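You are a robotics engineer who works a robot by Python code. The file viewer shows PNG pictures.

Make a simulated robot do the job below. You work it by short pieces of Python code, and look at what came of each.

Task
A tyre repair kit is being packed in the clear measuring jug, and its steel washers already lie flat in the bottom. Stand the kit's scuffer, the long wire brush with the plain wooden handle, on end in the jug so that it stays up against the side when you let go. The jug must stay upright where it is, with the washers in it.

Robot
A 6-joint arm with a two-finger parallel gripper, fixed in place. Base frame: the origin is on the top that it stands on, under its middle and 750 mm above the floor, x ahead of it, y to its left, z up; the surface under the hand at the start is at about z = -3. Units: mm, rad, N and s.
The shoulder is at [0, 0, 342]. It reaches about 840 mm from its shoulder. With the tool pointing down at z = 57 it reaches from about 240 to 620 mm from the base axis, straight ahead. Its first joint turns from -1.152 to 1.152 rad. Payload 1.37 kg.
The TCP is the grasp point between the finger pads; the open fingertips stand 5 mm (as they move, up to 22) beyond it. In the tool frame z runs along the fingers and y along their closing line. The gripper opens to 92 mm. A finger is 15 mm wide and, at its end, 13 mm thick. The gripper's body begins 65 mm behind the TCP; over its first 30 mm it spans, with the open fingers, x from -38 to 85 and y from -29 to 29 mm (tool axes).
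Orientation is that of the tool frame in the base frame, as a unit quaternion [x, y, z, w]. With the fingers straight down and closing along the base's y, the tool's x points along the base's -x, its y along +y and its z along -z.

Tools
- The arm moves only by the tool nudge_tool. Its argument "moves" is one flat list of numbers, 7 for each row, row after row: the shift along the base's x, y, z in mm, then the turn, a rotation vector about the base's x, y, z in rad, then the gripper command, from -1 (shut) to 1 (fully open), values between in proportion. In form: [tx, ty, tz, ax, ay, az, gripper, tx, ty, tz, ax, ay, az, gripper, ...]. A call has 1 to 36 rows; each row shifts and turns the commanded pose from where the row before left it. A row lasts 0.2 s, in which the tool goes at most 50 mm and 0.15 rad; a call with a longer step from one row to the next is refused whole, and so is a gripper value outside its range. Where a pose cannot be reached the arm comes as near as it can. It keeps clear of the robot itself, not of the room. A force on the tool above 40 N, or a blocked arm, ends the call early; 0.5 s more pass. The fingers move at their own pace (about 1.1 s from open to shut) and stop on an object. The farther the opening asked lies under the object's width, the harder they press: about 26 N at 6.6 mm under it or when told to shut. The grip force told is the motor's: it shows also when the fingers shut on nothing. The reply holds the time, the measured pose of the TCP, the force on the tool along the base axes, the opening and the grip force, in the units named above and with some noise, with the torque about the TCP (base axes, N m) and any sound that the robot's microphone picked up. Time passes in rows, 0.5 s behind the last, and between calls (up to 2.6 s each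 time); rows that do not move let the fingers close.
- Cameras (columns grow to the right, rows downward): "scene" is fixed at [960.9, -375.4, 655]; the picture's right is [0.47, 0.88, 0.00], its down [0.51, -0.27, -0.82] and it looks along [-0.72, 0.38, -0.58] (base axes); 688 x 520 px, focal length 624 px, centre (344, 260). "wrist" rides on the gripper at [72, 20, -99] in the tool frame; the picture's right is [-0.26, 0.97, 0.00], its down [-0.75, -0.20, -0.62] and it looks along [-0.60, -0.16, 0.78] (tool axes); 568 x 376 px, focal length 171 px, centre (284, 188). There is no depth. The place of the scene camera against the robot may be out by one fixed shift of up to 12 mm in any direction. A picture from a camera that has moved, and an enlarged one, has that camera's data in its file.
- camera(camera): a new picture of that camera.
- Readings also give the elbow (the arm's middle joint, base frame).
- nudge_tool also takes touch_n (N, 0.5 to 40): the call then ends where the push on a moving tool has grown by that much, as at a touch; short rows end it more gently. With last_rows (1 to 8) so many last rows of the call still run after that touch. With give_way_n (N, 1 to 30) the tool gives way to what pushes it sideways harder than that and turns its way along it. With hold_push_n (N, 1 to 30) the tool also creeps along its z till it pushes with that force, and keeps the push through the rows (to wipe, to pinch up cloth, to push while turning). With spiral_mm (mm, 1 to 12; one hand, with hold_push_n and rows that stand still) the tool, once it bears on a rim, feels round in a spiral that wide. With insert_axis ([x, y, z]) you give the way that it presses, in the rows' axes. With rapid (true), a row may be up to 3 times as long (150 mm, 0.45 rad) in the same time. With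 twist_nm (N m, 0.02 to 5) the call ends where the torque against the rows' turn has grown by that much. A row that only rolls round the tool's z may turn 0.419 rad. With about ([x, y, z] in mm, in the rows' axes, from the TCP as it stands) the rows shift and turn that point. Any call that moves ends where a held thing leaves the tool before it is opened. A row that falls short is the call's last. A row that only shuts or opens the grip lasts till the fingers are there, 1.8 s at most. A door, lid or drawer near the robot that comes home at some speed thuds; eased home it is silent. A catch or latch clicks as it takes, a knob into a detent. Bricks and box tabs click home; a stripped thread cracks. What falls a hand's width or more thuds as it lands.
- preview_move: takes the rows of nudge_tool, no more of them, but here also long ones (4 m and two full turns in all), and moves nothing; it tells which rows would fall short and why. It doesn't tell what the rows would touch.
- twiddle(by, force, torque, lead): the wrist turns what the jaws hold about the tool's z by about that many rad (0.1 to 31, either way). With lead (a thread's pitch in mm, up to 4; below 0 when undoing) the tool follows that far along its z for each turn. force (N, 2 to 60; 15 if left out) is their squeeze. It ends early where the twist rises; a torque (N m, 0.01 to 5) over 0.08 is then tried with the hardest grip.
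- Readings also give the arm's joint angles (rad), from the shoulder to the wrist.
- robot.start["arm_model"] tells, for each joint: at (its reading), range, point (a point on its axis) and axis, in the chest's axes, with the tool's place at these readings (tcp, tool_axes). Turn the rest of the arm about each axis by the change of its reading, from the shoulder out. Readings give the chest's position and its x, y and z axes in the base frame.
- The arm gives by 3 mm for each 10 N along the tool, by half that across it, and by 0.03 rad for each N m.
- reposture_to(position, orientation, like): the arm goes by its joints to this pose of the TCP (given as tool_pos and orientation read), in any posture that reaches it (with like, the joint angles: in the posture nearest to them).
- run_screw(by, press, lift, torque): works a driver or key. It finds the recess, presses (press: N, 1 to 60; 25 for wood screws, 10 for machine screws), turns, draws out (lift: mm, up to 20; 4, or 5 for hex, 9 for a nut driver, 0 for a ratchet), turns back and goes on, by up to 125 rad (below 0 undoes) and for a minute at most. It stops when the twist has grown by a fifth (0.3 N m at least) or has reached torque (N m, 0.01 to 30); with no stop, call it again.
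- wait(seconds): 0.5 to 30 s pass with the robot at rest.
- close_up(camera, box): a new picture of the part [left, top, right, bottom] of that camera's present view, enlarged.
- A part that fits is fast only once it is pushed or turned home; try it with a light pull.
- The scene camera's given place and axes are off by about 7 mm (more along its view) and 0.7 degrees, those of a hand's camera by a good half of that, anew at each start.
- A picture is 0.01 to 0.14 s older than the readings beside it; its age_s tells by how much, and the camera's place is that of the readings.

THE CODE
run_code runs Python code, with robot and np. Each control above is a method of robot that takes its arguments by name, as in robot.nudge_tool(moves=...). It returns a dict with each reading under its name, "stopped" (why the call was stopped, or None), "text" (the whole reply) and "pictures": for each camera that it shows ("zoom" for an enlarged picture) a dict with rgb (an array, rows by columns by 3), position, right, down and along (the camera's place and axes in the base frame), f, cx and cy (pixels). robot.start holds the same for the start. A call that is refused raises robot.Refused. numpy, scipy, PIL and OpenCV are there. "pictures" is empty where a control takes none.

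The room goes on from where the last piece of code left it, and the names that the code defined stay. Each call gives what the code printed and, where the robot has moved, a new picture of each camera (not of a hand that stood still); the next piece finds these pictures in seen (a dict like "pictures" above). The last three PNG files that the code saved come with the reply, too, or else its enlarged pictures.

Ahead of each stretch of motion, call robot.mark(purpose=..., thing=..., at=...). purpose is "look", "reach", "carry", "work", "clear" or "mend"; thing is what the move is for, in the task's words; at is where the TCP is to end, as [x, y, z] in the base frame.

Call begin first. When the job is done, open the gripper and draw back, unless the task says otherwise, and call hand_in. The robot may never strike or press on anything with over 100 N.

Request:
begin()

```text
The code runs in /workdir/runs/start0.
clock: 0.0
tool_pos: [329.4, 193.4, 387.5]
orientation: [0.001, 1.0, 0.001, 0.0]
force: [0.1, 0.1, -0.5]
moment: [-0.03, 0.05, -0.01]
gripper_width: 92.0
gripper_force: 0.1
joint angles: [-0.532, 0.25, 0.0, 1.789, 0.0, 1.101, 0.532]
elbow: [102.0, 60.0, 682.6]
chest position: [-1.1, -0.3, 342.3]
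chest axes: [[1.0, 0.0, 0.0], [0.0, 1.0, 0.0], [0.0, 0.0, 1.0]]
at 0 s; pictures: scene, wrist
```

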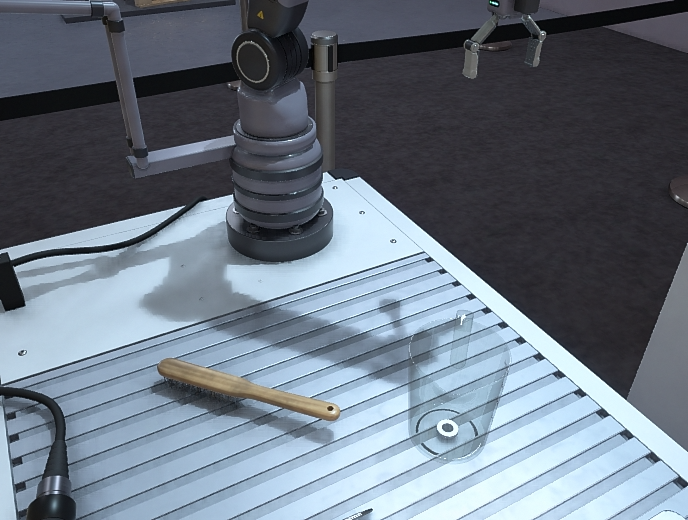

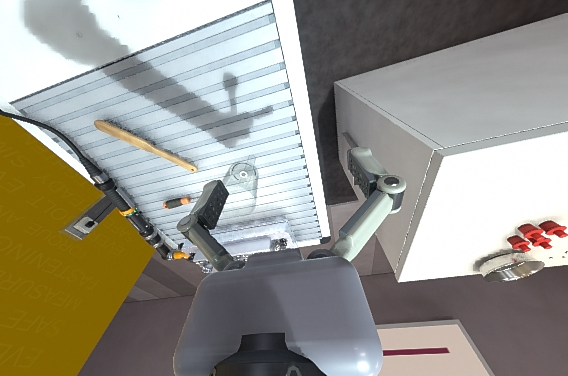

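```python
import json
print(robot.start.keys())
print(robot.start['arm_model'])
print(robot.start['text'])
for k,p in robot.start['pictures'].items():
    print(k,{a:b for a,b in p.items() if a!='rgb'})
from PIL import Image
r=robot.close_up(camera='scene',box=[140,330,360,460]); zb=r['pictures']['zoom']; Image.fromarray(zb['rgb']).save('a.png'); print({a:b for a,b in zb.items() if a!='rgb'})
r=robot.close_up(camera='scene',box=[370,290,550,480]); zj=r['pictures']['zoom']; Image.fromarray(zj['rgb']).save('b.png'); print({a:b for a,b in zj.items() if a!='rgb'})
r=robot.close_up(camera='wrist',box=[80,100,300,270]); zw=r['pictures']['zoom']; Image.fromarray(zw['rgb']).save('c.png'); print({a:b for a,b in zw.items() if a!='rgb'})
```

```text
dict_keys(['stopped', 'text', 'clock', 'tool_pos', 'orientation', 'force', 'moment', 'gripper_width', 'gripper_force', 'joint angles', 'elbow', 'chest position', 'chest axes', 'pictures', 'arm_model'])
{'at': [-0.5318, 0.24976, 0.0, 1.78931, 0.0007, 1.10113, 0.53145], 'range': [[-1.11701, 1.11701], [-1.46608, 2.05949], [0.0, 0.0], [0.03491, 2.56563], [-2.86234, 2.86234], [-2.00713, 2.00713], [-3.00197, 3.00197]], 'point': [[0.0, 0.0, -122.0], [0.0, 0.0, 0.0], [22.9, 13.5, 104.2], [101.8, 59.9, 339.8], [183.0, 107.6, 326.3], [330.2, 194.3, 239.9], [330.3, 194.4, 171.9]], 'axis': [[0.0, 0.0, -1.0], [-0.5071, 0.8619, 0.0], [0.0, 0.0, 0.0], [-0.5071, 0.8619, 0.0], [0.7691, 0.4525, -0.4514], [-0.5068, 0.8621, 0.0006], [0.0009, 0.0012, -1.0]], 'slides': [False, False, False, False, False, False, False], 'tcp': [330.4, 194.5, 45.9], 'tool_axes': [[-1.0, 0.0, -0.0009], [0.0, 1.0, 0.0012], [0.0009, 0.0012, -1.0]]}
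clock: 0.0
tool_pos: [329.4, 193.4, 387.5]
orientation: [0.001, 1.0, 0.001, 0.0]
force: [0.1, 0.1, -0.5]
moment: [-0.03, 0.05, -0.01]
gripper_width: 92.0
gripper_force: 0.1
joint angles: [-0.532, 0.25, 0.0, 1.789, 0.0, 1.101, 0.532]
elbow: [102.0, 60.0, 682.6]
chest position: [-1.1, -0.3, 342.3]
chest axes: [[1.0, 0.0, 0.0], [0.0, 1.0, 0.0], [0.0, 0.0, 1.0]]
scene {'position': array([ 960.9, -375.4,  655. ]), 'right': array([0.4698, 0.8828, 0.    ]), 'down': array([ 0.5091, -0.271 , -0.8169]), 'along': array([-0.7212,  0.3838, -0.5767]), 'f': 623.6, 'cx': 344.0, 'cy': 260.0, 'age_s': 0.054}
wrist {'position': array([256.4, 214.4, 486.1]), 'right': array([0.2629, 0.9649, 0.0015]), 'down': array([ 0.7524, -0.206 ,  0.6256]), 'along': array([ 0.604 , -0.1633, -0.7801]), 'f': 170.7, 'cx': 284.0, 'cy': 188.0, 'age_s': 0.021}
{'position': array([ 960.9, -375.4,  655. ]), 'right': array([0.4698, 0.8828, 0.    ]), 'down': array([ 0.5091, -0.271 , -0.8169]), 'along': array([-0.7212,  0.3838, -0.5767]), 'f': 1950.1, 'cx': 638.0, 'cy': -162.2, 'age_s': 0.054}
{'position': array([ 960.9, -375.4,  655. ]), 'right': array([0.4698, 0.8828, 0.    ]), 'down': array([ 0.5091, -0.271 , -0.8169]), 'along': array([-0.7212,  0.3838, -0.5767]), 'f': 1706.7, 'cx': 26.5, 'cy': -82.1, 'age_s': 0.054}
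{'position': array([256.4, 214.4, 486.1]), 'right': array([0.2629, 0.9649, 0.0015]), 'down': array([ 0.7524, -0.206 ,  0.6256]), 'along': array([ 0.604 , -0.1633, -0.7801]), 'f': 377.7, 'cx': 491.9, 'cy': 194.6, 'age_s': 0.021}
at 0 s; pictures: a.png, b.png, c.png
```

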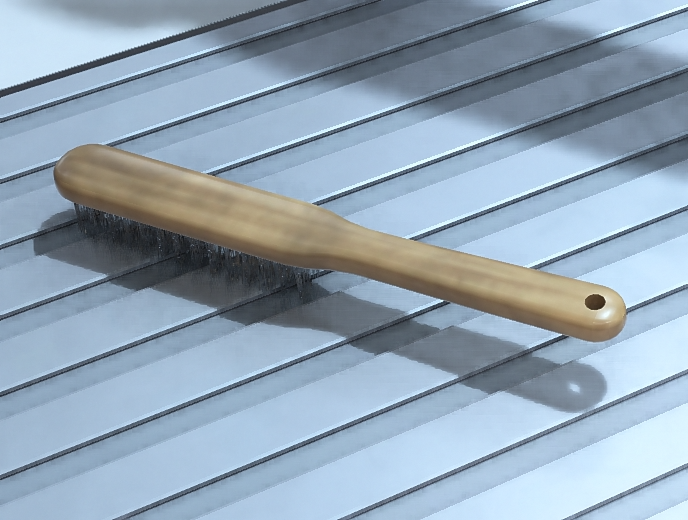

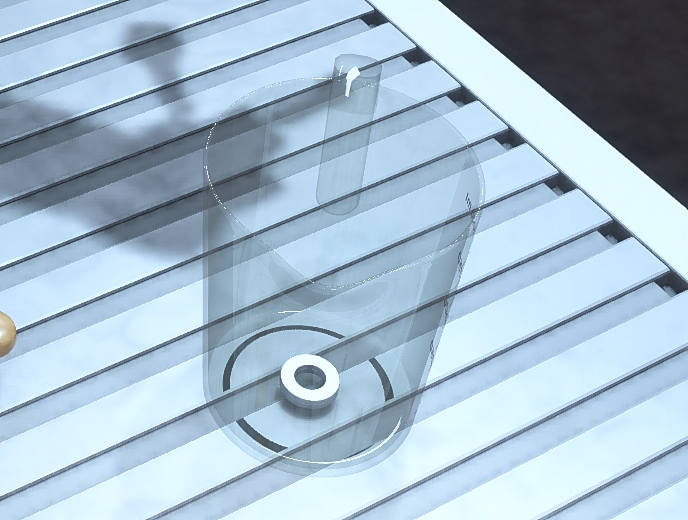

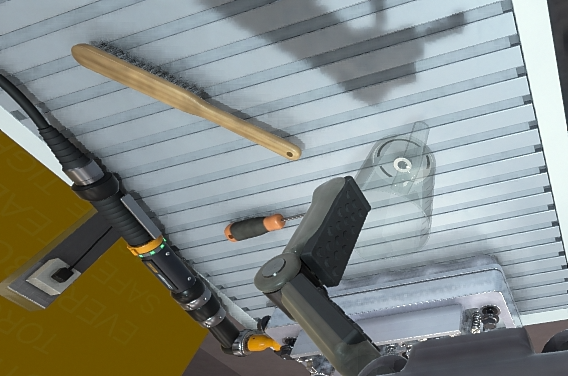

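```python
def ray(p,u,v):
    d=p['along']+p['right']*(u-p['cx'])/p['f']+p['down']*(v-p['cy'])/p['f']
    return np.array(p['position'],float),d/np.linalg.norm(d)
def onz(p,u,v,z):
    o,d=ray(p,u,v); return o+d*(z-o[2])/d[2]
def tri(*obs):
    A=np.zeros((3,3));b=np.zeros(3);R=[]
    for p,u,v in obs:
        o,d=ray(p,u,v);M=np.eye(3)-np.outer(d,d);A+=M;b+=M@o;R.append((o,M))
    x=np.linalg.solve(A,b);return x,[np.linalg.norm(M@(x-o)) for o,M in R]
def proj(p,X):
    d=np.array(X,float)-p['position'];z=d@p['along'];return np.array([p['cx']+p['f']*(d@p['right'])/z,p['cy']+p['f']*(d@p['down'])/z])
np.set_printoptions(precision=1,suppress=True)
print('hole',tri((zb,595,301),(zw,290,154.5)))
print('head end',tri((zb,60,170),(zw,73,50)))
print('washer',tri((zj,309,376),(zw,402,165)))
def zoom(cam,box,name):
    r=robot.close_up(camera=cam,box=box); z=r['pictures']['zoom']; Image.fromarray(z['rgb']).save(name); return z
zw1=zoom('wrist',[85,110,205,185],'a.png')
zw2=zoom('wrist',[200,140,290,230],'b.png')
zj2=zoom('scene',[400,300,520,400],'c.png')
```

```text
hole (array([ 464. , -134.9,   31.7]), [np.float64(3.494430684643973), np.float64(3.4944306846440627)])
head end (array([ 269.5, -309.5,   19.1]), [np.float64(3.336524492101622), np.float64(3.336524492101687)])
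washer (array([541.6,  -2.9,   0.7]), [np.float64(4.291730622283822), np.float64(4.291730622283826)])
at 0 s; pictures: a.png, b.png, c.png
```

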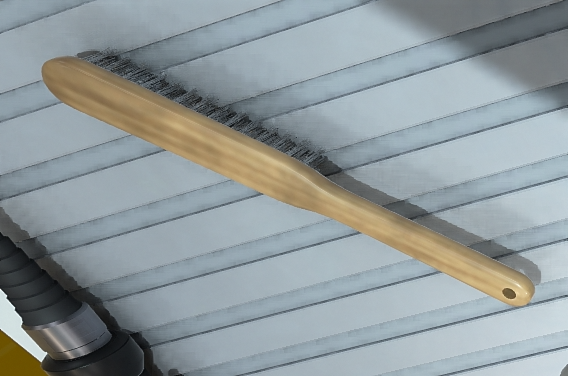

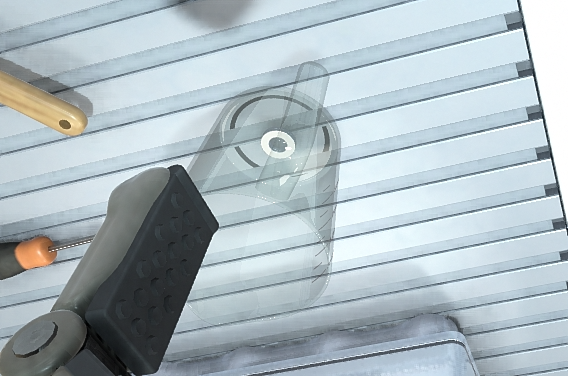

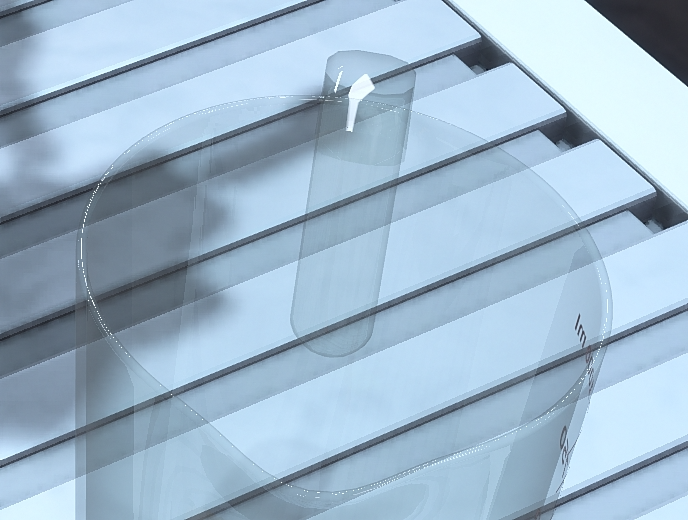

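```python
from scipy.optimize import least_squares
from scipy.spatial.transform import Rotation as Rot
import cv2
zj3=zoom('scene',[395,385,515,475],'a.png')
rim=[(80,245),(100,182),(160,128),(250,99),(320,96),(400,110),(500,157),(570,215),(607,290),(602,350),(560,405),(98,320),(130,362)]
def circ(P):
    P=np.array(P)[:,:2];A=np.c_[2*P,np.ones(len(P))];s=np.linalg.lstsq(A,(P**2).sum(1),rcond=None)[0];r=np.sqrt(s[2]+s[0]**2+s[1]**2);return s[:2],r,np.std(np.linalg.norm(P-s[:2],axis=1))
for H in (110,120,130,140,150,160):
    print(H,circ([onz(zj2,u,v,H) for u,v in rim]), onz(zj2,320,497,H), onz(zj2,368,68,H))
for z in (-3,0,5,10): print(z,onz(zj,309,376,z),onz(zw2,278,144,z))
zg=zoom('scene',[450,0,560,90],'b.png')
zr=zoom('scene',[215,180,345,275],'c.png')
```

```text
110 (array([522.8,  21.4]), np.float64(62.83976669684555), np.float64(0.6920355075274437)) [580.4 -26.7 110. ] [465.9  72.8 110. ]
120 (array([530.8,  14.2]), np.float64(61.68674345514787), np.float64(0.6793376082795493)) [587.4 -33.1 120. ] [474.9  64.6 120. ]
130 (array([538.9,   6.9]), np.float64(60.53372021299653), np.float64(0.6666397090593449)) [594.4 -39.5 130. ] [484.   56.4 130. ]
140 (array([546.9,  -0.4]), np.float64(59.38069697084333), np.float64(0.6539418098391625)) [601.4 -45.9 140. ] [493.1  48.2 140. ]
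150 (array([554.9,  -7.7]), np.float64(58.227673728682966), np.float64(0.641243910619735)) [608.3 -52.3 150. ] [502.2  39.9 150. ]
160 (array([563., -15.]), np.float64(57.074650486539305), np.float64(0.6285460113988323)) [615.3 -58.7 160. ] [511.3  31.7 160. ]
-3 [542.    2.5  -3. ] [540.5  -6.8  -3. ]
0 [543.9   0.8   0. ] [538.8  -5.5   0. ]
5 [547.   -2.1   5. ] [535.9  -3.2   5. ]
10 [550.2  -4.9  10. ] [533.  -1.  10.]
at 0 s; pictures: a.png, b.png, c.png
```

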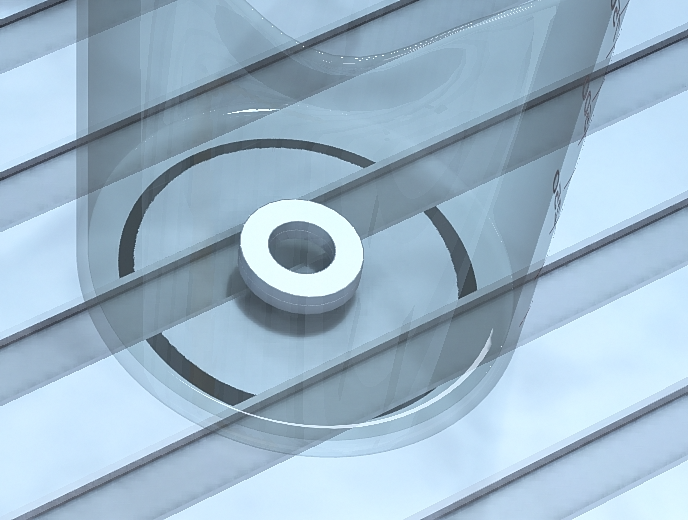

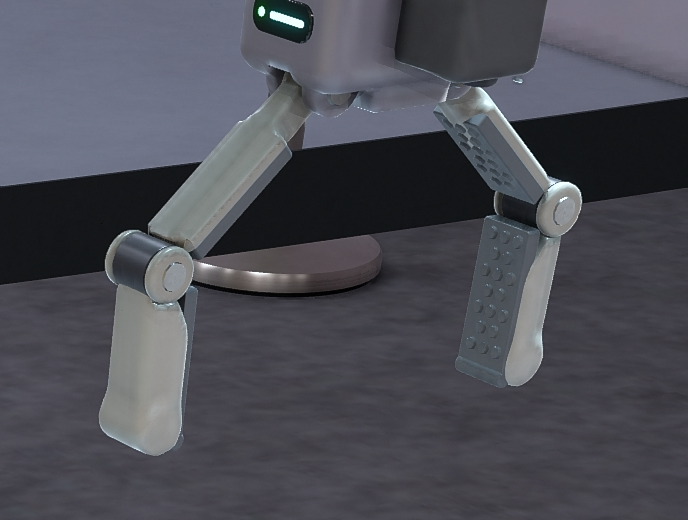

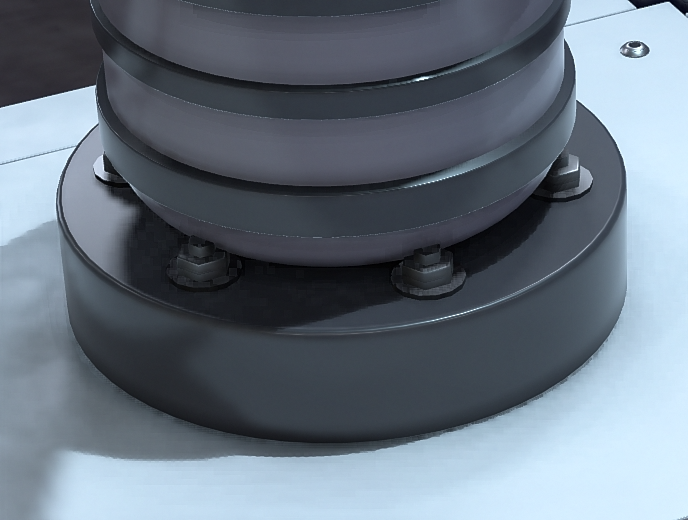

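```python
base=[(72,335),(100,372),(160,408),(240,433),(330,443),(420,436),(500,414),(570,376),(615,330)]
print('base',circ([onz(zr,u,v,0) for u,v in base]))
print('fingertips proj',proj(zg,[329.4,193.4-46,382.5]),proj(zg,[329.4,193.4+46,382.5]))
ring=[(119,265),(135,205),(185,160),(255,139),(330,145),(375,162),(440,207),(470,255),(477,290),(150,338),(190,378),(240,400)]
for z in (-3,0): print('ring',z,circ([onz(zj3,u,v,z) for u,v in ring]))
ob=[(80,290),(110,355),(170,410),(250,445),(340,457),(420,443),(480,405),(510,360)]
for z in (-3,0,3): print('outer',z,circ([onz(zj3,u,v,z) for u,v in ob]))
w=[(238,248),(260,211),(300,199),(345,215),(363,255),(345,289),(305,299),(260,285)]
for z in (3,6,9,12): print('washer',z,circ([onz(zj3,u,v,z) for u,v in w]))
zb1=zoom('scene',[148,340,258,423],'a.png')
zb2=zoom('scene',[240,365,350,448],'b.png')
```

```text
base (array([-1.2, -1.2]), np.float64(103.52807674035536), np.float64(0.7510985198306575))
fingertips proj [144.2 436.4] [458.6 374.9]
ring -3 (array([548.4,  -2.4]), np.float64(40.254849164244646), np.float64(0.4364602930011062))
ring 0 (array([550.2,  -4.1]), np.float64(40.07131641729651), np.float64(0.43447035245549576))
outer -3 (array([547.8,  -2. ]), np.float64(50.92661266941665), np.float64(0.24556873432476786))
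outer 0 (array([549.7,  -3.7]), np.float64(50.69442446576123), np.float64(0.2444491200345247))
outer 3 (array([551.6,  -5.4]), np.float64(50.46223626211838), np.float64(0.24332950574423157))
washer 3 (array([546.9,  -1.2]), np.float64(14.380445092929348), np.float64(0.4455686269928711))
washer 6 (array([548.8,  -2.9]), np.float64(14.314277400797591), np.float64(0.4435184645984961))
washer 9 (array([550.7,  -4.6]), np.float64(14.248109708630963), np.float64(0.44146830220432265))
washer 12 (array([552.6,  -6.3]), np.float64(14.181942016503578), np.float64(0.4394181398099856))
at 0 s; pictures: a.png, b.png
```

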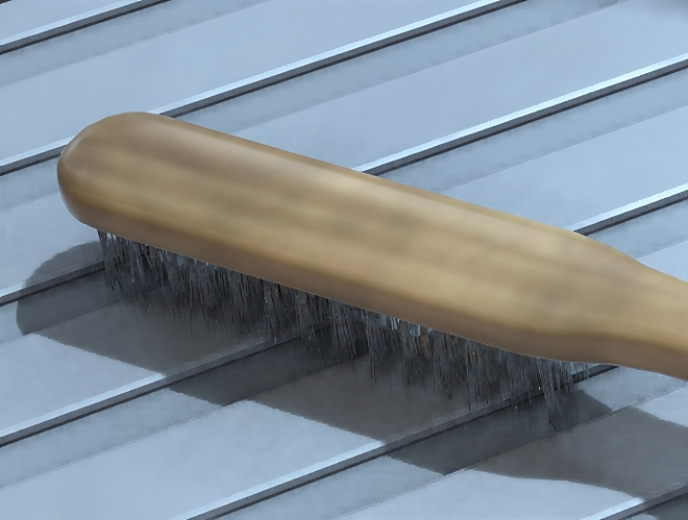

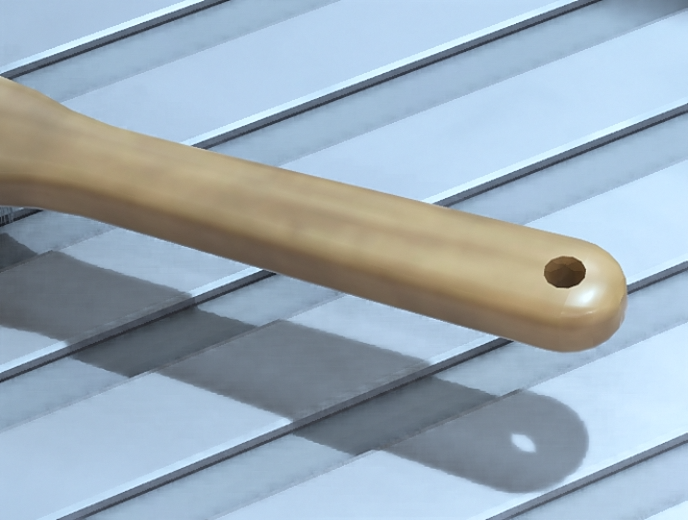

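```python
for z in (28,32,36):
    print(z,'hole',onz(zb2,565,272,z),onz(zw1,509.5,293.5,z))
    print('  mid ends',onz(zb1,62,165,z-7),onz(zw1,43,70,z-7),onz(zb2,622,310,z-7),onz(zw1,533,295,z-7))
    print('  neck',onz(zb2,105,150,z),onz(zw1,340,203,z))
print('bristle foot',onz(zb1,112,292,-3),onz(zb1,555,425,-3),onz(zw1,95,52,-3),onz(zw1,328,160,-3))
am=robot.start['arm_model']
Q0=np.array(am['at']);PT=np.array(am['point'])+[0,0,342];AX=np.array(am['axis']);T0=np.array(am['tcp'])+[0,0,342];R0=np.array(am['tool_axes']).T
def fk(q,pts=False):
    R=np.eye(3);t=np.zeros(3);P=[]
    for i in range(7):
        P.append(R@PT[i]+t)
        if i==2: continue
        Ri=Rot.from_rotvec(AX[i]/np.linalg.norm(AX[i])*(q[i]-Q0[i])).as_matrix()
        t=R@(PT[i]-Ri@PT[i])+t;R=R@Ri
    return (R@T0+t,R@R0,P) if pts else (R@T0+t,R@R0)
def ik(p,R,q0):
    def f(x):
        q=np.insert(x,2,0);pp,RR=fk(q);return np.r_[(pp-p)/200,Rot.from_matrix(RR@R.T).as_rotvec()]
    s=least_squares(f,np.delete(q0,2));return np.insert(s.x,2,0),np.abs(s.fun).max()
def toolR(yaw,pitch,camunder=True):
    # yaw: heading of u (head->handle at grasp); pitch: tool z below horizontal heading u (90 = down, >90 toward head)
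    u=np.array([np.cos(yaw),np.sin(yaw),0]);k=np.array([0,0,1.])
    z=u*np.cos(pitch)-k*np.sin(pitch);x=-u*np.sin(pitch)-k*np.cos(pitch)
    if not camunder:x=-x
    return np.c_[x,np.cross(z,x),z]
np.set_printoptions(precision=2,suppress=True)
d=np.radians
for tilt in (0,20,30,40):
  for yawf in (0,42,70):
    q=Q0.copy()
    pg=np.array([415,-178,27.]);pf=np.array([541,-3,205.])
    print('tilt',tilt,'yawf',yawf)
    q,e=ik(pg,toolR(d(42),d(90+tilt)),q);print('  g',q,round(e,3),fk(q,1)[2][5])
    for s in np.linspace(0,1,11):
        p=np.array([415,-178,150.])*(1-s)+np.array([541,-3,370.])*s
        q,e=ik(p,toolR(d(42+(yawf-42)*s),d(90+tilt-90*s)),q)
        if s in(0.5,1):print('  ',s,q,round(e,3))
    for s in np.linspace(0,1,6):
        q,e=ik(np.array([541,-3,370-165*s]),toolR(d(yawf),d(tilt)),q)
    print('  f',q,round(e,3))
```

```text
28 hole [ 464.6 -131.5   28. ] [ 463.4 -141.    28. ]
  mid ends [ 275.  -309.7   21. ] [ 267.  -312.6   21. ] [ 473.9 -123.    21. ] [ 471.9 -131.7   21. ]
  neck [ 387.6 -203.6   28. ] [ 378.  -203.2   28. ]
32 hole [ 467.8 -133.1   32. ] [ 461.6 -137.9   32. ]
  mid ends [ 279.3 -310.1   25. ] [ 266.9 -308.1   25. ] [ 476.9 -124.6   25. ] [ 470.  -128.7   25. ]
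  neck [ 391.3 -204.7   32. ] [ 377.  -199.6   32. ]
36 hole [ 471.  -134.6   36. ] [ 459.8 -134.8   36. ]
  mid ends [ 283.6 -310.6   29. ] [ 266.8 -303.6   29. ] [ 480.  -126.1   29. ] [ 468.2 -125.8   29. ]
  neck [ 395.  -205.8   36. ] [ 375.9 -195.9   36. ]
bristle foot [ 294.5 -307.5   -3. ] [ 379.  -232.2   -3. ] [ 267.5 -300.9   -3. ] [ 359.1 -217.6   -3. ]
tilt 0 yawf 0
  g [ 0.4   1.1   0.    1.72 -3.14 -0.32  2.  ] 0.0 [ 415.01 -177.97  221.  ]
   0.5 [ 0.38  0.56  0.    2.09 -1.33 -0.52  0.72] 0.0
   1.0 [ 0.01  0.58  0.    2.21 -0.01 -1.22  0.  ] 0.0
  f [ 0.01  1.07  0.    2.12 -0.01 -1.61 -0.  ] 0.0
tilt 0 yawf 42
  g [ 0.4   1.1   0.    1.72 -3.14 -0.32  2.  ] 0.0 [ 415.01 -177.97  221.  ]
   0.5 [ 0.45  0.63  0.    1.92 -1.83 -0.74  0.87] 0.0
   1.0 [ 0.32  0.69  0.    1.93 -1.11 -1.32  0.46] 0.0
  f [ 0.32  1.11  0.    1.84 -1.06 -1.48  0.17] 0.0
tilt 0 yawf 70
  g [ 0.4   1.1   0.    1.72 -3.14 -0.32  2.  ] 0.0 [ 415.01 -177.97  221.  ]
   0.5 [ 0.47  0.69  0.    1.78 -2.06 -0.92  0.89] 0.0
   1.0 [ 0.37  0.86  0.    1.51 -1.59 -1.59  0.77] 0.0
  f [ 0.37  1.22  0.    1.42 -1.59 -1.58  0.5 ] 0.0
tilt 20 yawf 0
  g [ 0.28  1.17  0.    1.56 -0.49  0.67 -0.59] 0.0 [ 464.24 -133.56  209.31]
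   0.5 [ 0.29  0.55  0.    1.89  0.67  0.43 -1.23] 0.0
   1.0 [ 0.01  0.43  0.    2.12  3.13  0.64 -3.13] 0.0
  f [ 0.01  0.88  0.    2.15  3.13  1.1  -3.14] 0.0
tilt 20 yawf 42
  g [ 0.28  1.17  0.    1.56 -0.49  0.67 -0.59] 0.0 [ 464.24 -133.56  209.31]
   0.5 [ 0.34  0.6   0.    1.79  0.67  0.64 -1.59] 0.0
   1.0 [ 0.3   0.56  0.    1.87  1.74  0.96 -2.38] 0.0
  f [ 0.3   0.94  0.    1.88  1.98  1.07 -2.83] 0.0
tilt 20 yawf 70
  g [ 0.28  1.17  0.    1.56 -0.49  0.67 -0.59] 0.0 [ 464.24 -133.56  209.31]
   0.5 [ 0.35  0.64  0.    1.71  0.62  0.78 -1.77] 0.0
   1.0 [ 0.35  0.75  0.    1.47  1.29  1.36 -2.19] 0.0
  f [ 0.35  1.06  0.    1.49  1.37  1.28 -2.53] 0.0
tilt 30 yawf 0
  g [ 0.23  1.23  0.    1.45 -0.57  0.86 -0.5 ] 0.0 [ 487.02 -113.05  195.02]
   0.5 [ 0.25  0.58  0.    1.77  0.27  0.59 -0.82] 0.0
   1.0 [ 0.01  0.4   0.    2.04  3.12  0.34 -3.13] 0.0
  f [ 0.01  0.8   0.    2.11  3.13  0.82 -3.14] 0.0
tilt 30 yawf 42
  g [ 0.23  1.23  0.    1.45 -0.57  0.86 -0.5 ] 0.0 [ 487.02 -113.05  195.02]
   0.5 [ 0.27  0.61  0.    1.71  0.34  0.71 -1.26] 0.0
   1.0 [ 0.27  0.52  0.    1.8   1.51  0.82 -2.14] 0.0
  f [ 0.27  0.87  0.    1.87  1.88  0.87 -2.7 ] 0.0
tilt 30 yawf 70
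  g [ 0.23  1.23  0.    1.45 -0.57  0.86 -0.5 ] 0.0 [ 487.02 -113.05  195.02]
   0.5 [ 0.29  0.64  0.    1.66  0.35  0.79 -1.51] 0.0
   1.0 [ 0.32  0.71  0.    1.44  1.13  1.27 -2.07] 0.0
  f [ 0.32  1.    0.    1.51  1.26  1.14 -2.43] 0.0
tilt 40 yawf 0
  g [ 0.18  1.3   0.    1.33 -0.62  1.07 -0.45] 0.0 [507.61 -94.52 175.63]
   0.5 [ 0.21  0.64  0.    1.64  0.07  0.8  -0.62] 0.0
   1.0 [ 0.01  0.39  0.    1.92 -0.14 -0.04  0.13] 0.0
  f [ 0.01  0.75  0.    2.04 -0.01 -0.52  0.01] 0.0
tilt 40 yawf 42
  g [ 0.18  1.3   0.    1.33 -0.62  1.07 -0.45] 0.0 [507.61 -94.52 175.63]
   0.5 [ 0.22  0.65  0.    1.62  0.1   0.83 -1.01] 0.0
   1.0 [ 0.23  0.5   0.    1.72  1.2   0.74 -1.83] 0.0
  f [ 0.23  0.82  0.    1.83  1.7   0.69 -2.49] 0.0
tilt 40 yawf 70
  g [ 0.18  1.3   0.    1.33 -0.62  1.07 -0.45] 0.0 [507.61 -94.52 175.63]
   0.5 [ 0.22  0.66  0.    1.6   0.11  0.86 -1.27] 0.0
   1.0 [ 0.28  0.68  0.    1.39  0.96  1.21 -1.93] 0.0
  f [ 0.28  0.94  0.    1.51  1.12  1.01 -2.3 ] 0.0
at 0 s; pictures: none, as the robot has not moved
```

```python
from scipy.spatial.transform import Slerp
def pose(r): return np.array(r['tool_pos'],float),Rot.from_quat(r['orientation']).as_matrix()
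def rows_from(poses,grips):
    out=[]
    for (p0,Ra),(p1,Rb),g in zip(poses[:-1],poses[1:],grips):
        out+=list(p1-p0)+list(Rot.from_matrix(Rb@Ra.T).as_rotvec())+[g]
    return [float(x) for x in out]
def ease(n):
    t=np.linspace(0,1,n+1);return 0.4*t+0.6*(3*t**2-2*t**3)
def line(a,b,n):
    sl=Slerp([0,1],Rot.from_matrix([a[1],b[1]]))
    return [(a[0]+(b[0]-a[0])*s,sl(min(max(s,0),1)).as_matrix()) for s in ease(n)]
cur=pose(robot.start)
w0=robot.start['pictures']['wrist']
CP=cur[1].T@(w0['position']-cur[0]);CA={k:cur[1].T@w0[k] for k in('right','down','along')}
def wcam(p,R): return dict(position=p+R@CP,f=w0['f'],cx=284,cy=188,**{k:R@v for k,v in CA.items()})
Rg=toolR(d(42.3),d(115));pg=np.array([419,-176.5,31.]);pre=(pg-75*Rg[:,2],Rg)
sl=Slerp([0,1],Rot.from_matrix([cur[1],Rg]))
for s in (0.3,0.4,0.5,0.6,0.7,0.8,1):
    p=cur[0]+(pre[0]-cur[0])*s;R=sl(s).as_matrix();c=wcam(p,R)
    print(s,p,'base',proj(c,[542,-3,0]),'rim',[proj(c,[542+59*a,-3+59*b,140]).round() for a,b in((1,0),(-1,0),(0,1),(0,-1))],'brush',proj(c,[273,-309,30]).round(),proj(c,[473,-127,30]).round())
L=line(cur,pre,14)+[(pg,Rg)]
print(robot.preview_move(moves=rows_from(L,[1]*15))['text'])
```

```text
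0.3 [363.31  88.83 300.94] base [260.82 184.3 ] rim [array([253., 237.]), array([244., 195.]), array([277., 218.]), array([222., 218.])] brush [90. 76.] [207. 167.]
0.4 [374.62  53.97 272.09] base [268.31 189.62] rim [array([258., 248.]), array([255., 201.]), array([287., 229.]), array([226., 224.])] brush [93. 56.] [212. 167.]
0.5 [385.92  19.12 243.24] base [277.04 196.54] rim [array([264., 262.]), array([268., 209.]), array([301., 243.]), array([232., 233.])] brush [100.  34.] [220. 167.]
0.6 [397.23 -15.74 214.38] base [287.19 205.49] rim [array([273., 279.]), array([286., 222.]), array([318., 262.]), array([240., 245.])] brush [111.  11.] [229. 169.]
0.7 [408.53 -50.6  185.53] base [299.01 217.02] rim [array([284., 304.]), array([310., 240.]), array([340., 288.]), array([251., 262.])] brush [128. -14.] [241. 173.]
0.8 [419.83 -85.45 156.68] base [312.83 231.91] rim [array([299., 337.]), array([343., 268.]), array([369., 325.]), array([267., 288.])] brush [151. -40.] [256. 180.]
1 [ 442.44 -155.17   98.97] base [348.92 276.77] rim [array([351., 466.]), array([468., 386.]), array([475., 470.]), array([326., 392.])] brush [227. -98.] [298. 205.]
every row is in reach
at 0 s; pictures: scene, wrist
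```

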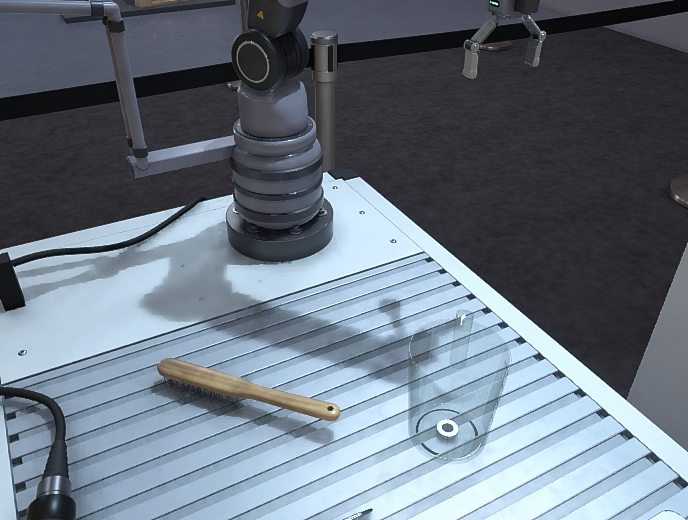

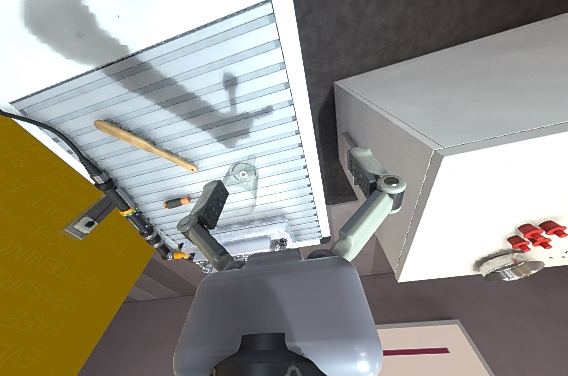

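```python
robot.mark(purpose='reach',thing='scuffer (wire brush) handle',at=[float(x) for x in pg])
s=0.55
mid=(cur[0]+(pre[0]-cur[0])*s,sl(s).as_matrix())
L=line(cur,mid,7)
r=robot.nudge_tool(moves=rows_from(L,[1]*7));print(r['text']);cmd=mid;print(mid[0])
w1=robot.camera(camera='wrist')['pictures']['wrist']
wj=zoom('wrist',[222,165,342,270],'a.png')
wb=zoom('wrist',[85,5,255,190],'b.png')
sg=zoom('scene',[330,90,480,240],'c.png')
r1=r
```

```text
clock: 2.0
tool_pos: [391.7, 2.0, 230.8]
orientation: [-0.197, 0.973, -0.042, -0.112]
force: [-1.1, -0.2, 0.4]
moment: [0.03, 0.03, 0.02]
gripper_width: 92.0
gripper_force: 0.0
joint angles: [-0.063, 0.611, 0.0, 1.85, -0.145, 0.897, -0.236]
elbow: [227.9, 13.5, 619.4]
joints allow a turn about the tool's z of: [3.142, -2.793]
chest position: [-1.1, -0.3, 342.3]
chest axes: [[1.0, 0.0, 0.0], [0.0, 1.0, 0.0], [0.0, 0.0, 1.0]]
[391.57   1.69 228.81]
at 2 s; pictures: scene, wrist, a.png, b.png, c.png
```

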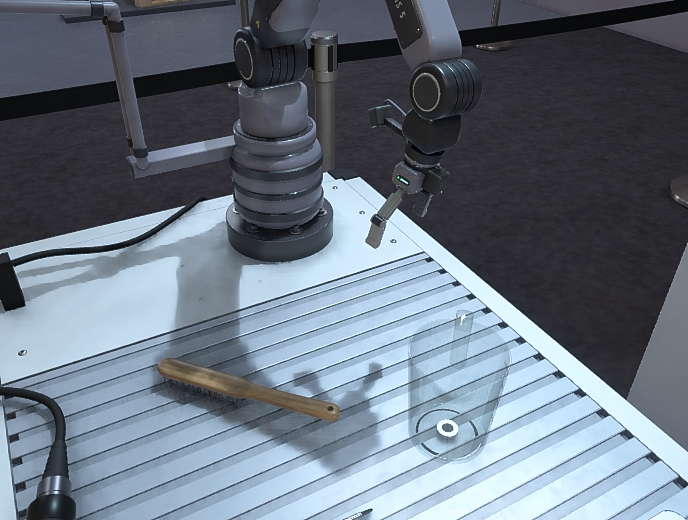

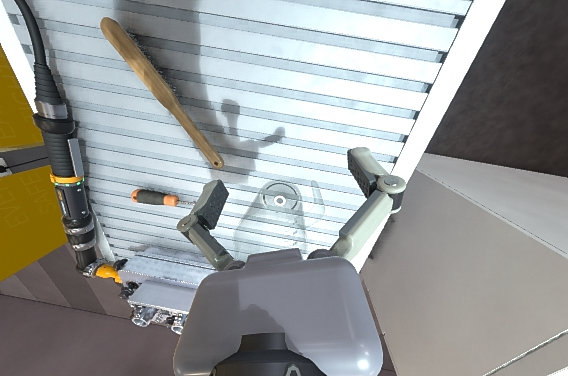

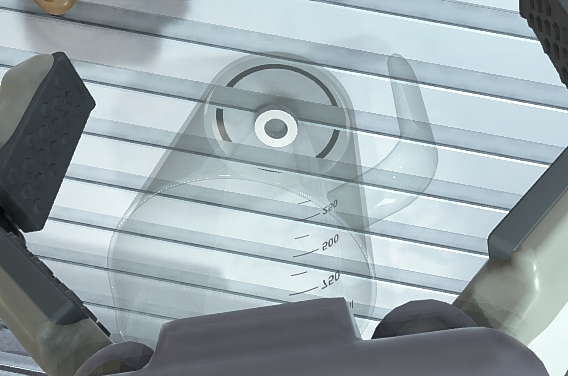

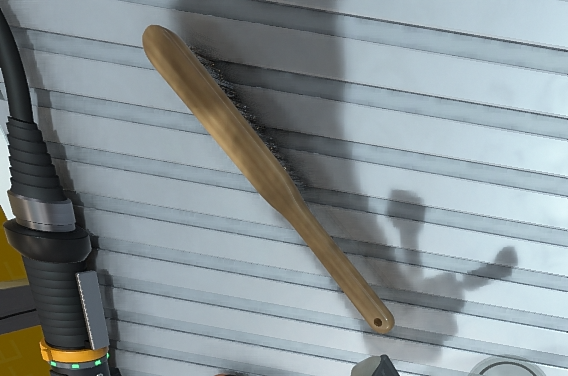

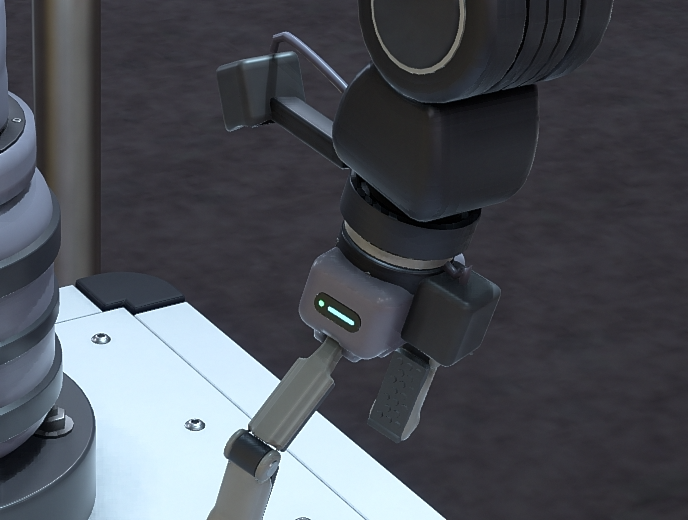

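```python
print(wj['position'],wcam(*pose(r1))['position'])
ringw=[(222,140),(220,115),(235,80),(255,68),(280,66),(310,77),(330,98),(336,130),(322,155)]
for z in (-3,0): print('ring',z,circ([onz(wj,u,v,z) for u,v in ringw]))
for z in (3,6,9): print('washer',onz(wj,276,128,z),onz(zw2,278,144,z),onz(zj3,301,249,z))
print('washer tri ww',tri((wj,276,128),(zw2,278,144)),'\n ws',tri((wj,276,128),(zj3,301,249)))
rimw=[(120,222),(140,198),(175,181),(220,175),(270,182),(320,203),(355,235),(374,272)]
for H in (130,135,140,145,150): print(H,circ([onz(wj,u,v,H) for u,v in rimw]))
print('hole ww',tri((wb,378,322),(zw1,509.5,293.5)),'\n ws',tri((wb,378,322),(zb2,565,272)))
print('head ww',tri((wb,149,27),(zw1,43,68)),'\n ws',tri((wb,149,27),(zb1,62,165)))
for z in (28,32,36): print(z,onz(wb,378,322,z),onz(wb,149,27,z-7),onz(wb,389,332,z-7))
```

```text
[339.5   5.7 343.4] [337.74   6.43 342.88]
ring -3 (array([543.3 ,  -7.82]), np.float64(39.35974675148958), np.float64(0.8121760928221164))
ring 0 (array([541.54,  -7.7 ]), np.float64(39.01887134660002), np.float64(0.8051422352056103))
washer [545.13  -7.22   3.  ] [537.03  -4.13   3.  ] [546.9   -1.27   3.  ]
washer [543.31  -7.1    6.  ] [535.29  -2.78   6.  ] [548.8   -2.99   6.  ]
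washer [541.5   -6.99   9.  ] [533.55  -1.42   9.  ] [550.71  -4.71   9.  ]
washer tri ww (array([543.71,  -7.15,  -1.47]), [np.float64(3.530335217271535), np.float64(3.530335217271501)]) 
 ws (array([546.44,  -4.62,   3.63]), [np.float64(2.980509803587701), np.float64(2.9805098035877053)])
130 (array([559.02,  -7.94]), np.float64(64.50965549856261), np.float64(0.38580810741524135))
135 (array([553.88,  -7.62]), np.float64(62.99818278303777), np.float64(0.3767685547579775))
140 (array([548.74,  -7.3 ]), np.float64(61.486710067518636), np.float64(0.36772900210066295))
145 (array([543.59,  -6.98]), np.float64(59.975237351995155), np.float64(0.35868944944338216))
150 (array([538.45,  -6.66]), np.float64(58.463764636470735), np.float64(0.3496498967861621))
hole ww (array([ 471.01, -148.87,   18.37]), [np.float64(2.9592079517833736), np.float64(2.959207951783345)]) 
 ws (array([ 468.65, -137.38,   36.19]), [np.float64(3.582237928719387), np.float64(3.582237928719351)])
head ww (array([ 265.82, -330.  ,    7.22]), [np.float64(1.9558159937063044), np.float64(1.9558159937063018)]) 
 ws (array([ 271.71, -311.76,   23.18]), [np.float64(4.3433313889755505), np.float64(4.343331388975728)])
28 [ 470.2  -144.41   28.  ] [ 267.94 -318.75   21.  ] [ 481.87 -136.49   21.  ]
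32 [ 468.54 -142.5    32.  ] [ 268.83 -314.72   25.  ] [ 480.11 -134.73   25.  ]
36 [ 466.88 -140.6    36.  ] [ 269.72 -310.7    29.  ] [ 478.34 -132.96   29.  ]
at 2 s; pictures: none, as the robot has not moved
```

```python
Rg=toolR(d(41.6),d(115));pg=np.array([419,-180,32.]);pre=(pg-55*Rg[:,2],Rg)
robot.mark(purpose='reach',thing='scuffer (wire brush) handle',at=[float(x) for x in pg])
L=line(cmd,pre,8)
r=robot.nudge_tool(moves=rows_from(L,list(np.linspace(0.9,0.25,8))));print(r['text']);cmd=pre;print(pre[0],Rot.from_matrix(Rg).as_quat())
rr=robot.camera(camera='wrist');w2=rr['pictures']['wrist'];print(rr['text'])
wb2=zoom('wrist',[170,0,400,230],'a.png')
sg2=zoom('scene',[220,290,380,440],'b.png')
```

```text
clock: 4.0
tool_pos: [437.5, -163.7, 82.2]
orientation: [-0.349, 0.912, -0.075, -0.201]
force: [-0.1, -0.5, 0.5]
moment: [-0.01, 0.0, -0.01]
gripper_width: 57.2
gripper_force: 0.0
joint angles: [0.216, 1.094, 0.0, 1.475, -0.45, 0.89, -0.604]
elbow: [325.1, -73.5, 479.6]
joints allow a turn about the tool's z of: [3.491, -2.269]
chest position: [-1.1, -0.3, 342.3]
chest axes: [[1.0, 0.0, 0.0], [0.0, 1.0, 0.0], [0.0, 0.0, 1.0]]
[ 436.38 -164.57   81.85] [-0.35  0.91 -0.08 -0.2 ]
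taken
at 4 s; pictures: scene, wrist, a.png, b.png
```

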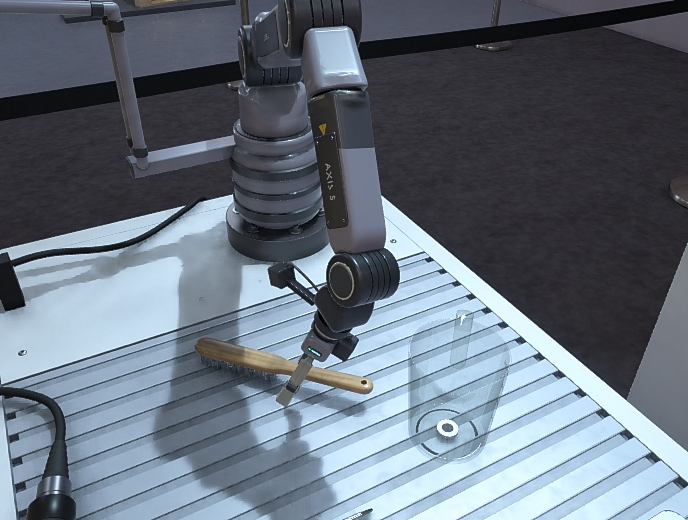

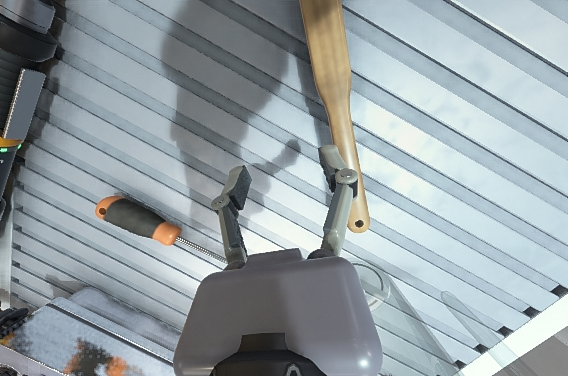

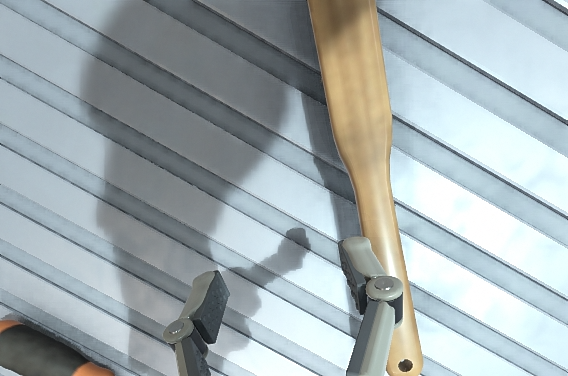

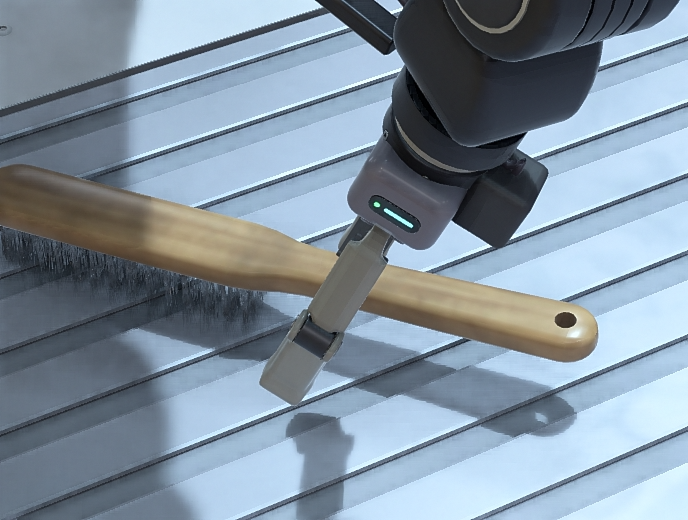

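```python
zb3=zoom('scene',[185,320,295,403],'a.png')
zb4=zoom('scene',[280,340,390,423],'b.png')
zj4=zoom('scene',[395,385,515,475],'c.png')
print('hole',tri((sg2,565.5,319.5),(wb2,405,365)))
for z in (32,35,38): print(z,onz(sg2,565.5,319.5,z),onz(wb2,405,365,z))
for z in (29,):
    for a,b in (((308,0),(376,0)),((331,130),(392,120)),((359,205),(394,200))):
        A=onz(wb2,*a,z);B=onz(wb2,*b,z);print(A,B,(A+B)/2,np.linalg.norm(A-B))
print(np.abs(zj4['rgb'].astype(float)-zj3['rgb']).mean())
```

```text
hole (array([448.52, -73.09,  32.03]), [np.float64(1.0452704203803806), np.float64(1.0452704203803531)])
32 [448.05 -71.92  32.  ] [448.45 -74.26  32.  ]
35 [450.52 -73.38  35.  ] [447.69 -75.86  35.  ]
38 [452.99 -74.84  38.  ] [446.94 -77.47  38.  ]
[ 308.49 -223.72   29.  ] [ 294.97 -193.38   29.  ] [ 301.73 -208.55   29.  ] 33.21582653144482
[ 353.14 -184.3    29.  ] [ 335.  -157.9   29. ] [ 344.07 -171.1    29.  ] 32.02738294060819
[ 379.13 -150.58   29.  ] [ 367.95 -134.81   29.  ] [ 373.54 -142.69   29.  ] 19.326783059635282
12.272637149672033
at 4 s; pictures: a.png, b.png, c.png
```

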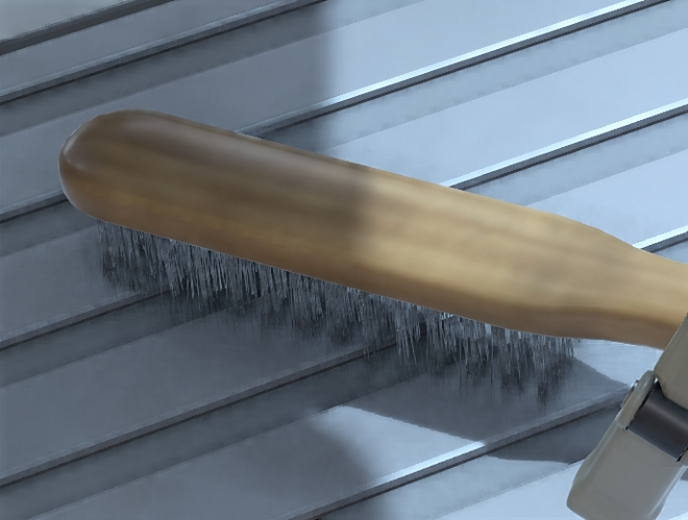

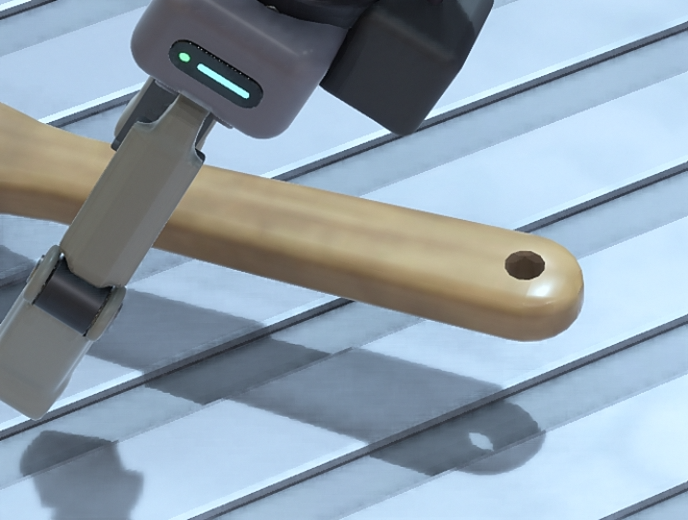

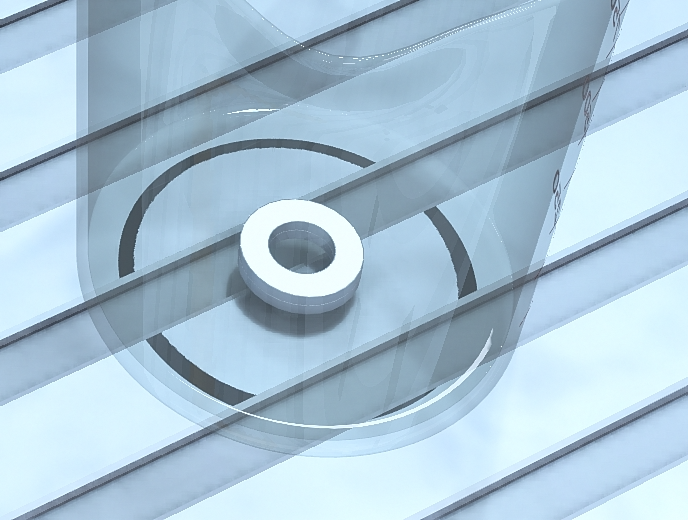

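```python
print('still?',onz(zb4,525,264,32),onz(sg2,565.5,319.5,32),'head',onz(zb3,63,160,25))
yaw=d(42.5);u=np.array([np.cos(yaw),np.sin(yaw),0])
Rg=toolR(yaw,d(110));pg=np.array([448.4,-74,31.])-65*u;pre=(pg-42*Rg[:,2],Rg)
print(pg,pre[0]);q,e=ik(pg,Rg,np.array(r['joint angles']));print(q,fk(q,1)[2][5])
robot.mark(purpose='reach',thing='scuffer (wire brush) handle, at its new place',at=[float(x) for x in pg])
L=line(cmd,pre,4)
r=robot.nudge_tool(moves=rows_from(L,[0.25]*4));print(r['text']);cmd=pre
wb3=zoom('wrist',[170,30,400,260],'a.png')
sg3=zoom('scene',[260,270,440,430],'b.png')
```

```text
still? [448.03 -71.85  32.  ] [448.05 -71.92  32.  ] head [ 262.4  -251.17   25.  ]
[ 400.48 -117.91   31.  ] [ 411.07 -108.21   70.47]
[ 0.16  1.12  0.    1.69 -0.49  0.61 -0.46] [449.33 -73.05 213.31]
clock: 5.4
tool_pos: [411.6, -106.6, 71.0]
orientation: [-0.356, 0.918, -0.063, -0.163]
force: [0.6, -0.2, 0.2]
moment: [0.01, 0.02, 0.0]
gripper_width: 57.2
gripper_force: 0.1
joint angles: [0.136, 1.035, 0.0, 1.693, -0.426, 0.691, -0.508]
elbow: [320.1, -43.9, 500.2]
joints allow a turn about the tool's z of: [3.491, -2.443]
chest position: [-1.1, -0.3, 342.3]
chest axes: [[1.0, 0.0, 0.0], [0.0, 1.0, 0.0], [0.0, 0.0, 1.0]]
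at 5 s; pictures: scene, wrist, a.png, b.png
```

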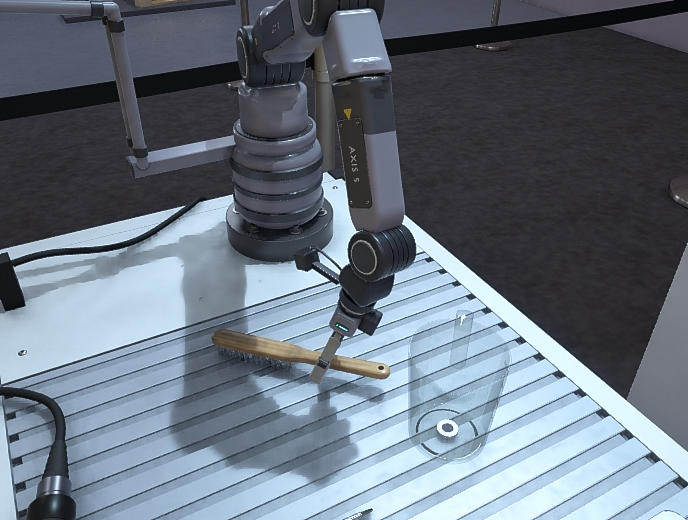

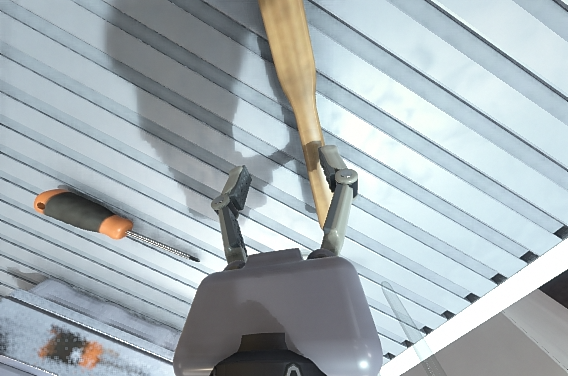

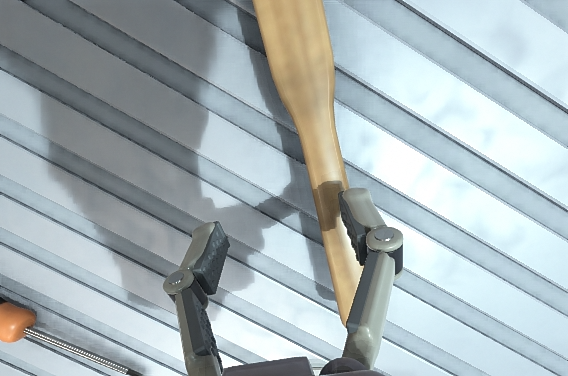

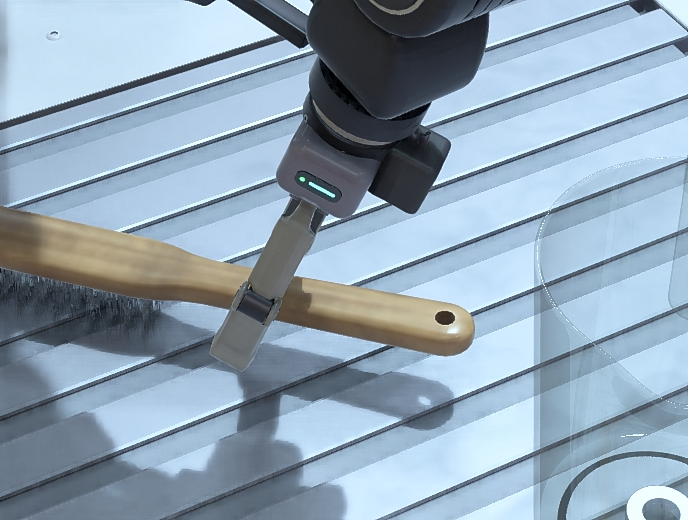

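```python
print('hole before wait',onz(sg3,444.5,317.5,32))
r=robot.wait(seconds=1.0);print(r['text'])
sg4=zoom('scene',[260,270,440,430],'a.png')
wb4=zoom('wrist',[170,30,400,260],'b.png')
zb5=zoom('scene',[200,310,310,393],'c.png')
```

```text
hole before wait [435.38 -37.53  32.  ]
clock: 6.4
tool_pos: [411.8, -106.6, 71.0]
orientation: [-0.356, 0.918, -0.063, -0.163]
force: [0.7, 0.0, -0.7]
mean force: [0.0, 0.02, 0.05]
moment: [-0.01, -0.01, 0.01]
gripper_width: 57.2
gripper_force: 0.0
joint angles: [0.136, 1.035, 0.0, 1.691, -0.424, 0.693, -0.51]
elbow: [320.1, -43.9, 500.2]
chest position: [-1.1, -0.3, 342.3]
chest axes: [[1.0, 0.0, 0.0], [0.0, 1.0, 0.0], [0.0, 0.0, 1.0]]
at 6 s; pictures: scene, wrist, a.png, b.png, c.png
```

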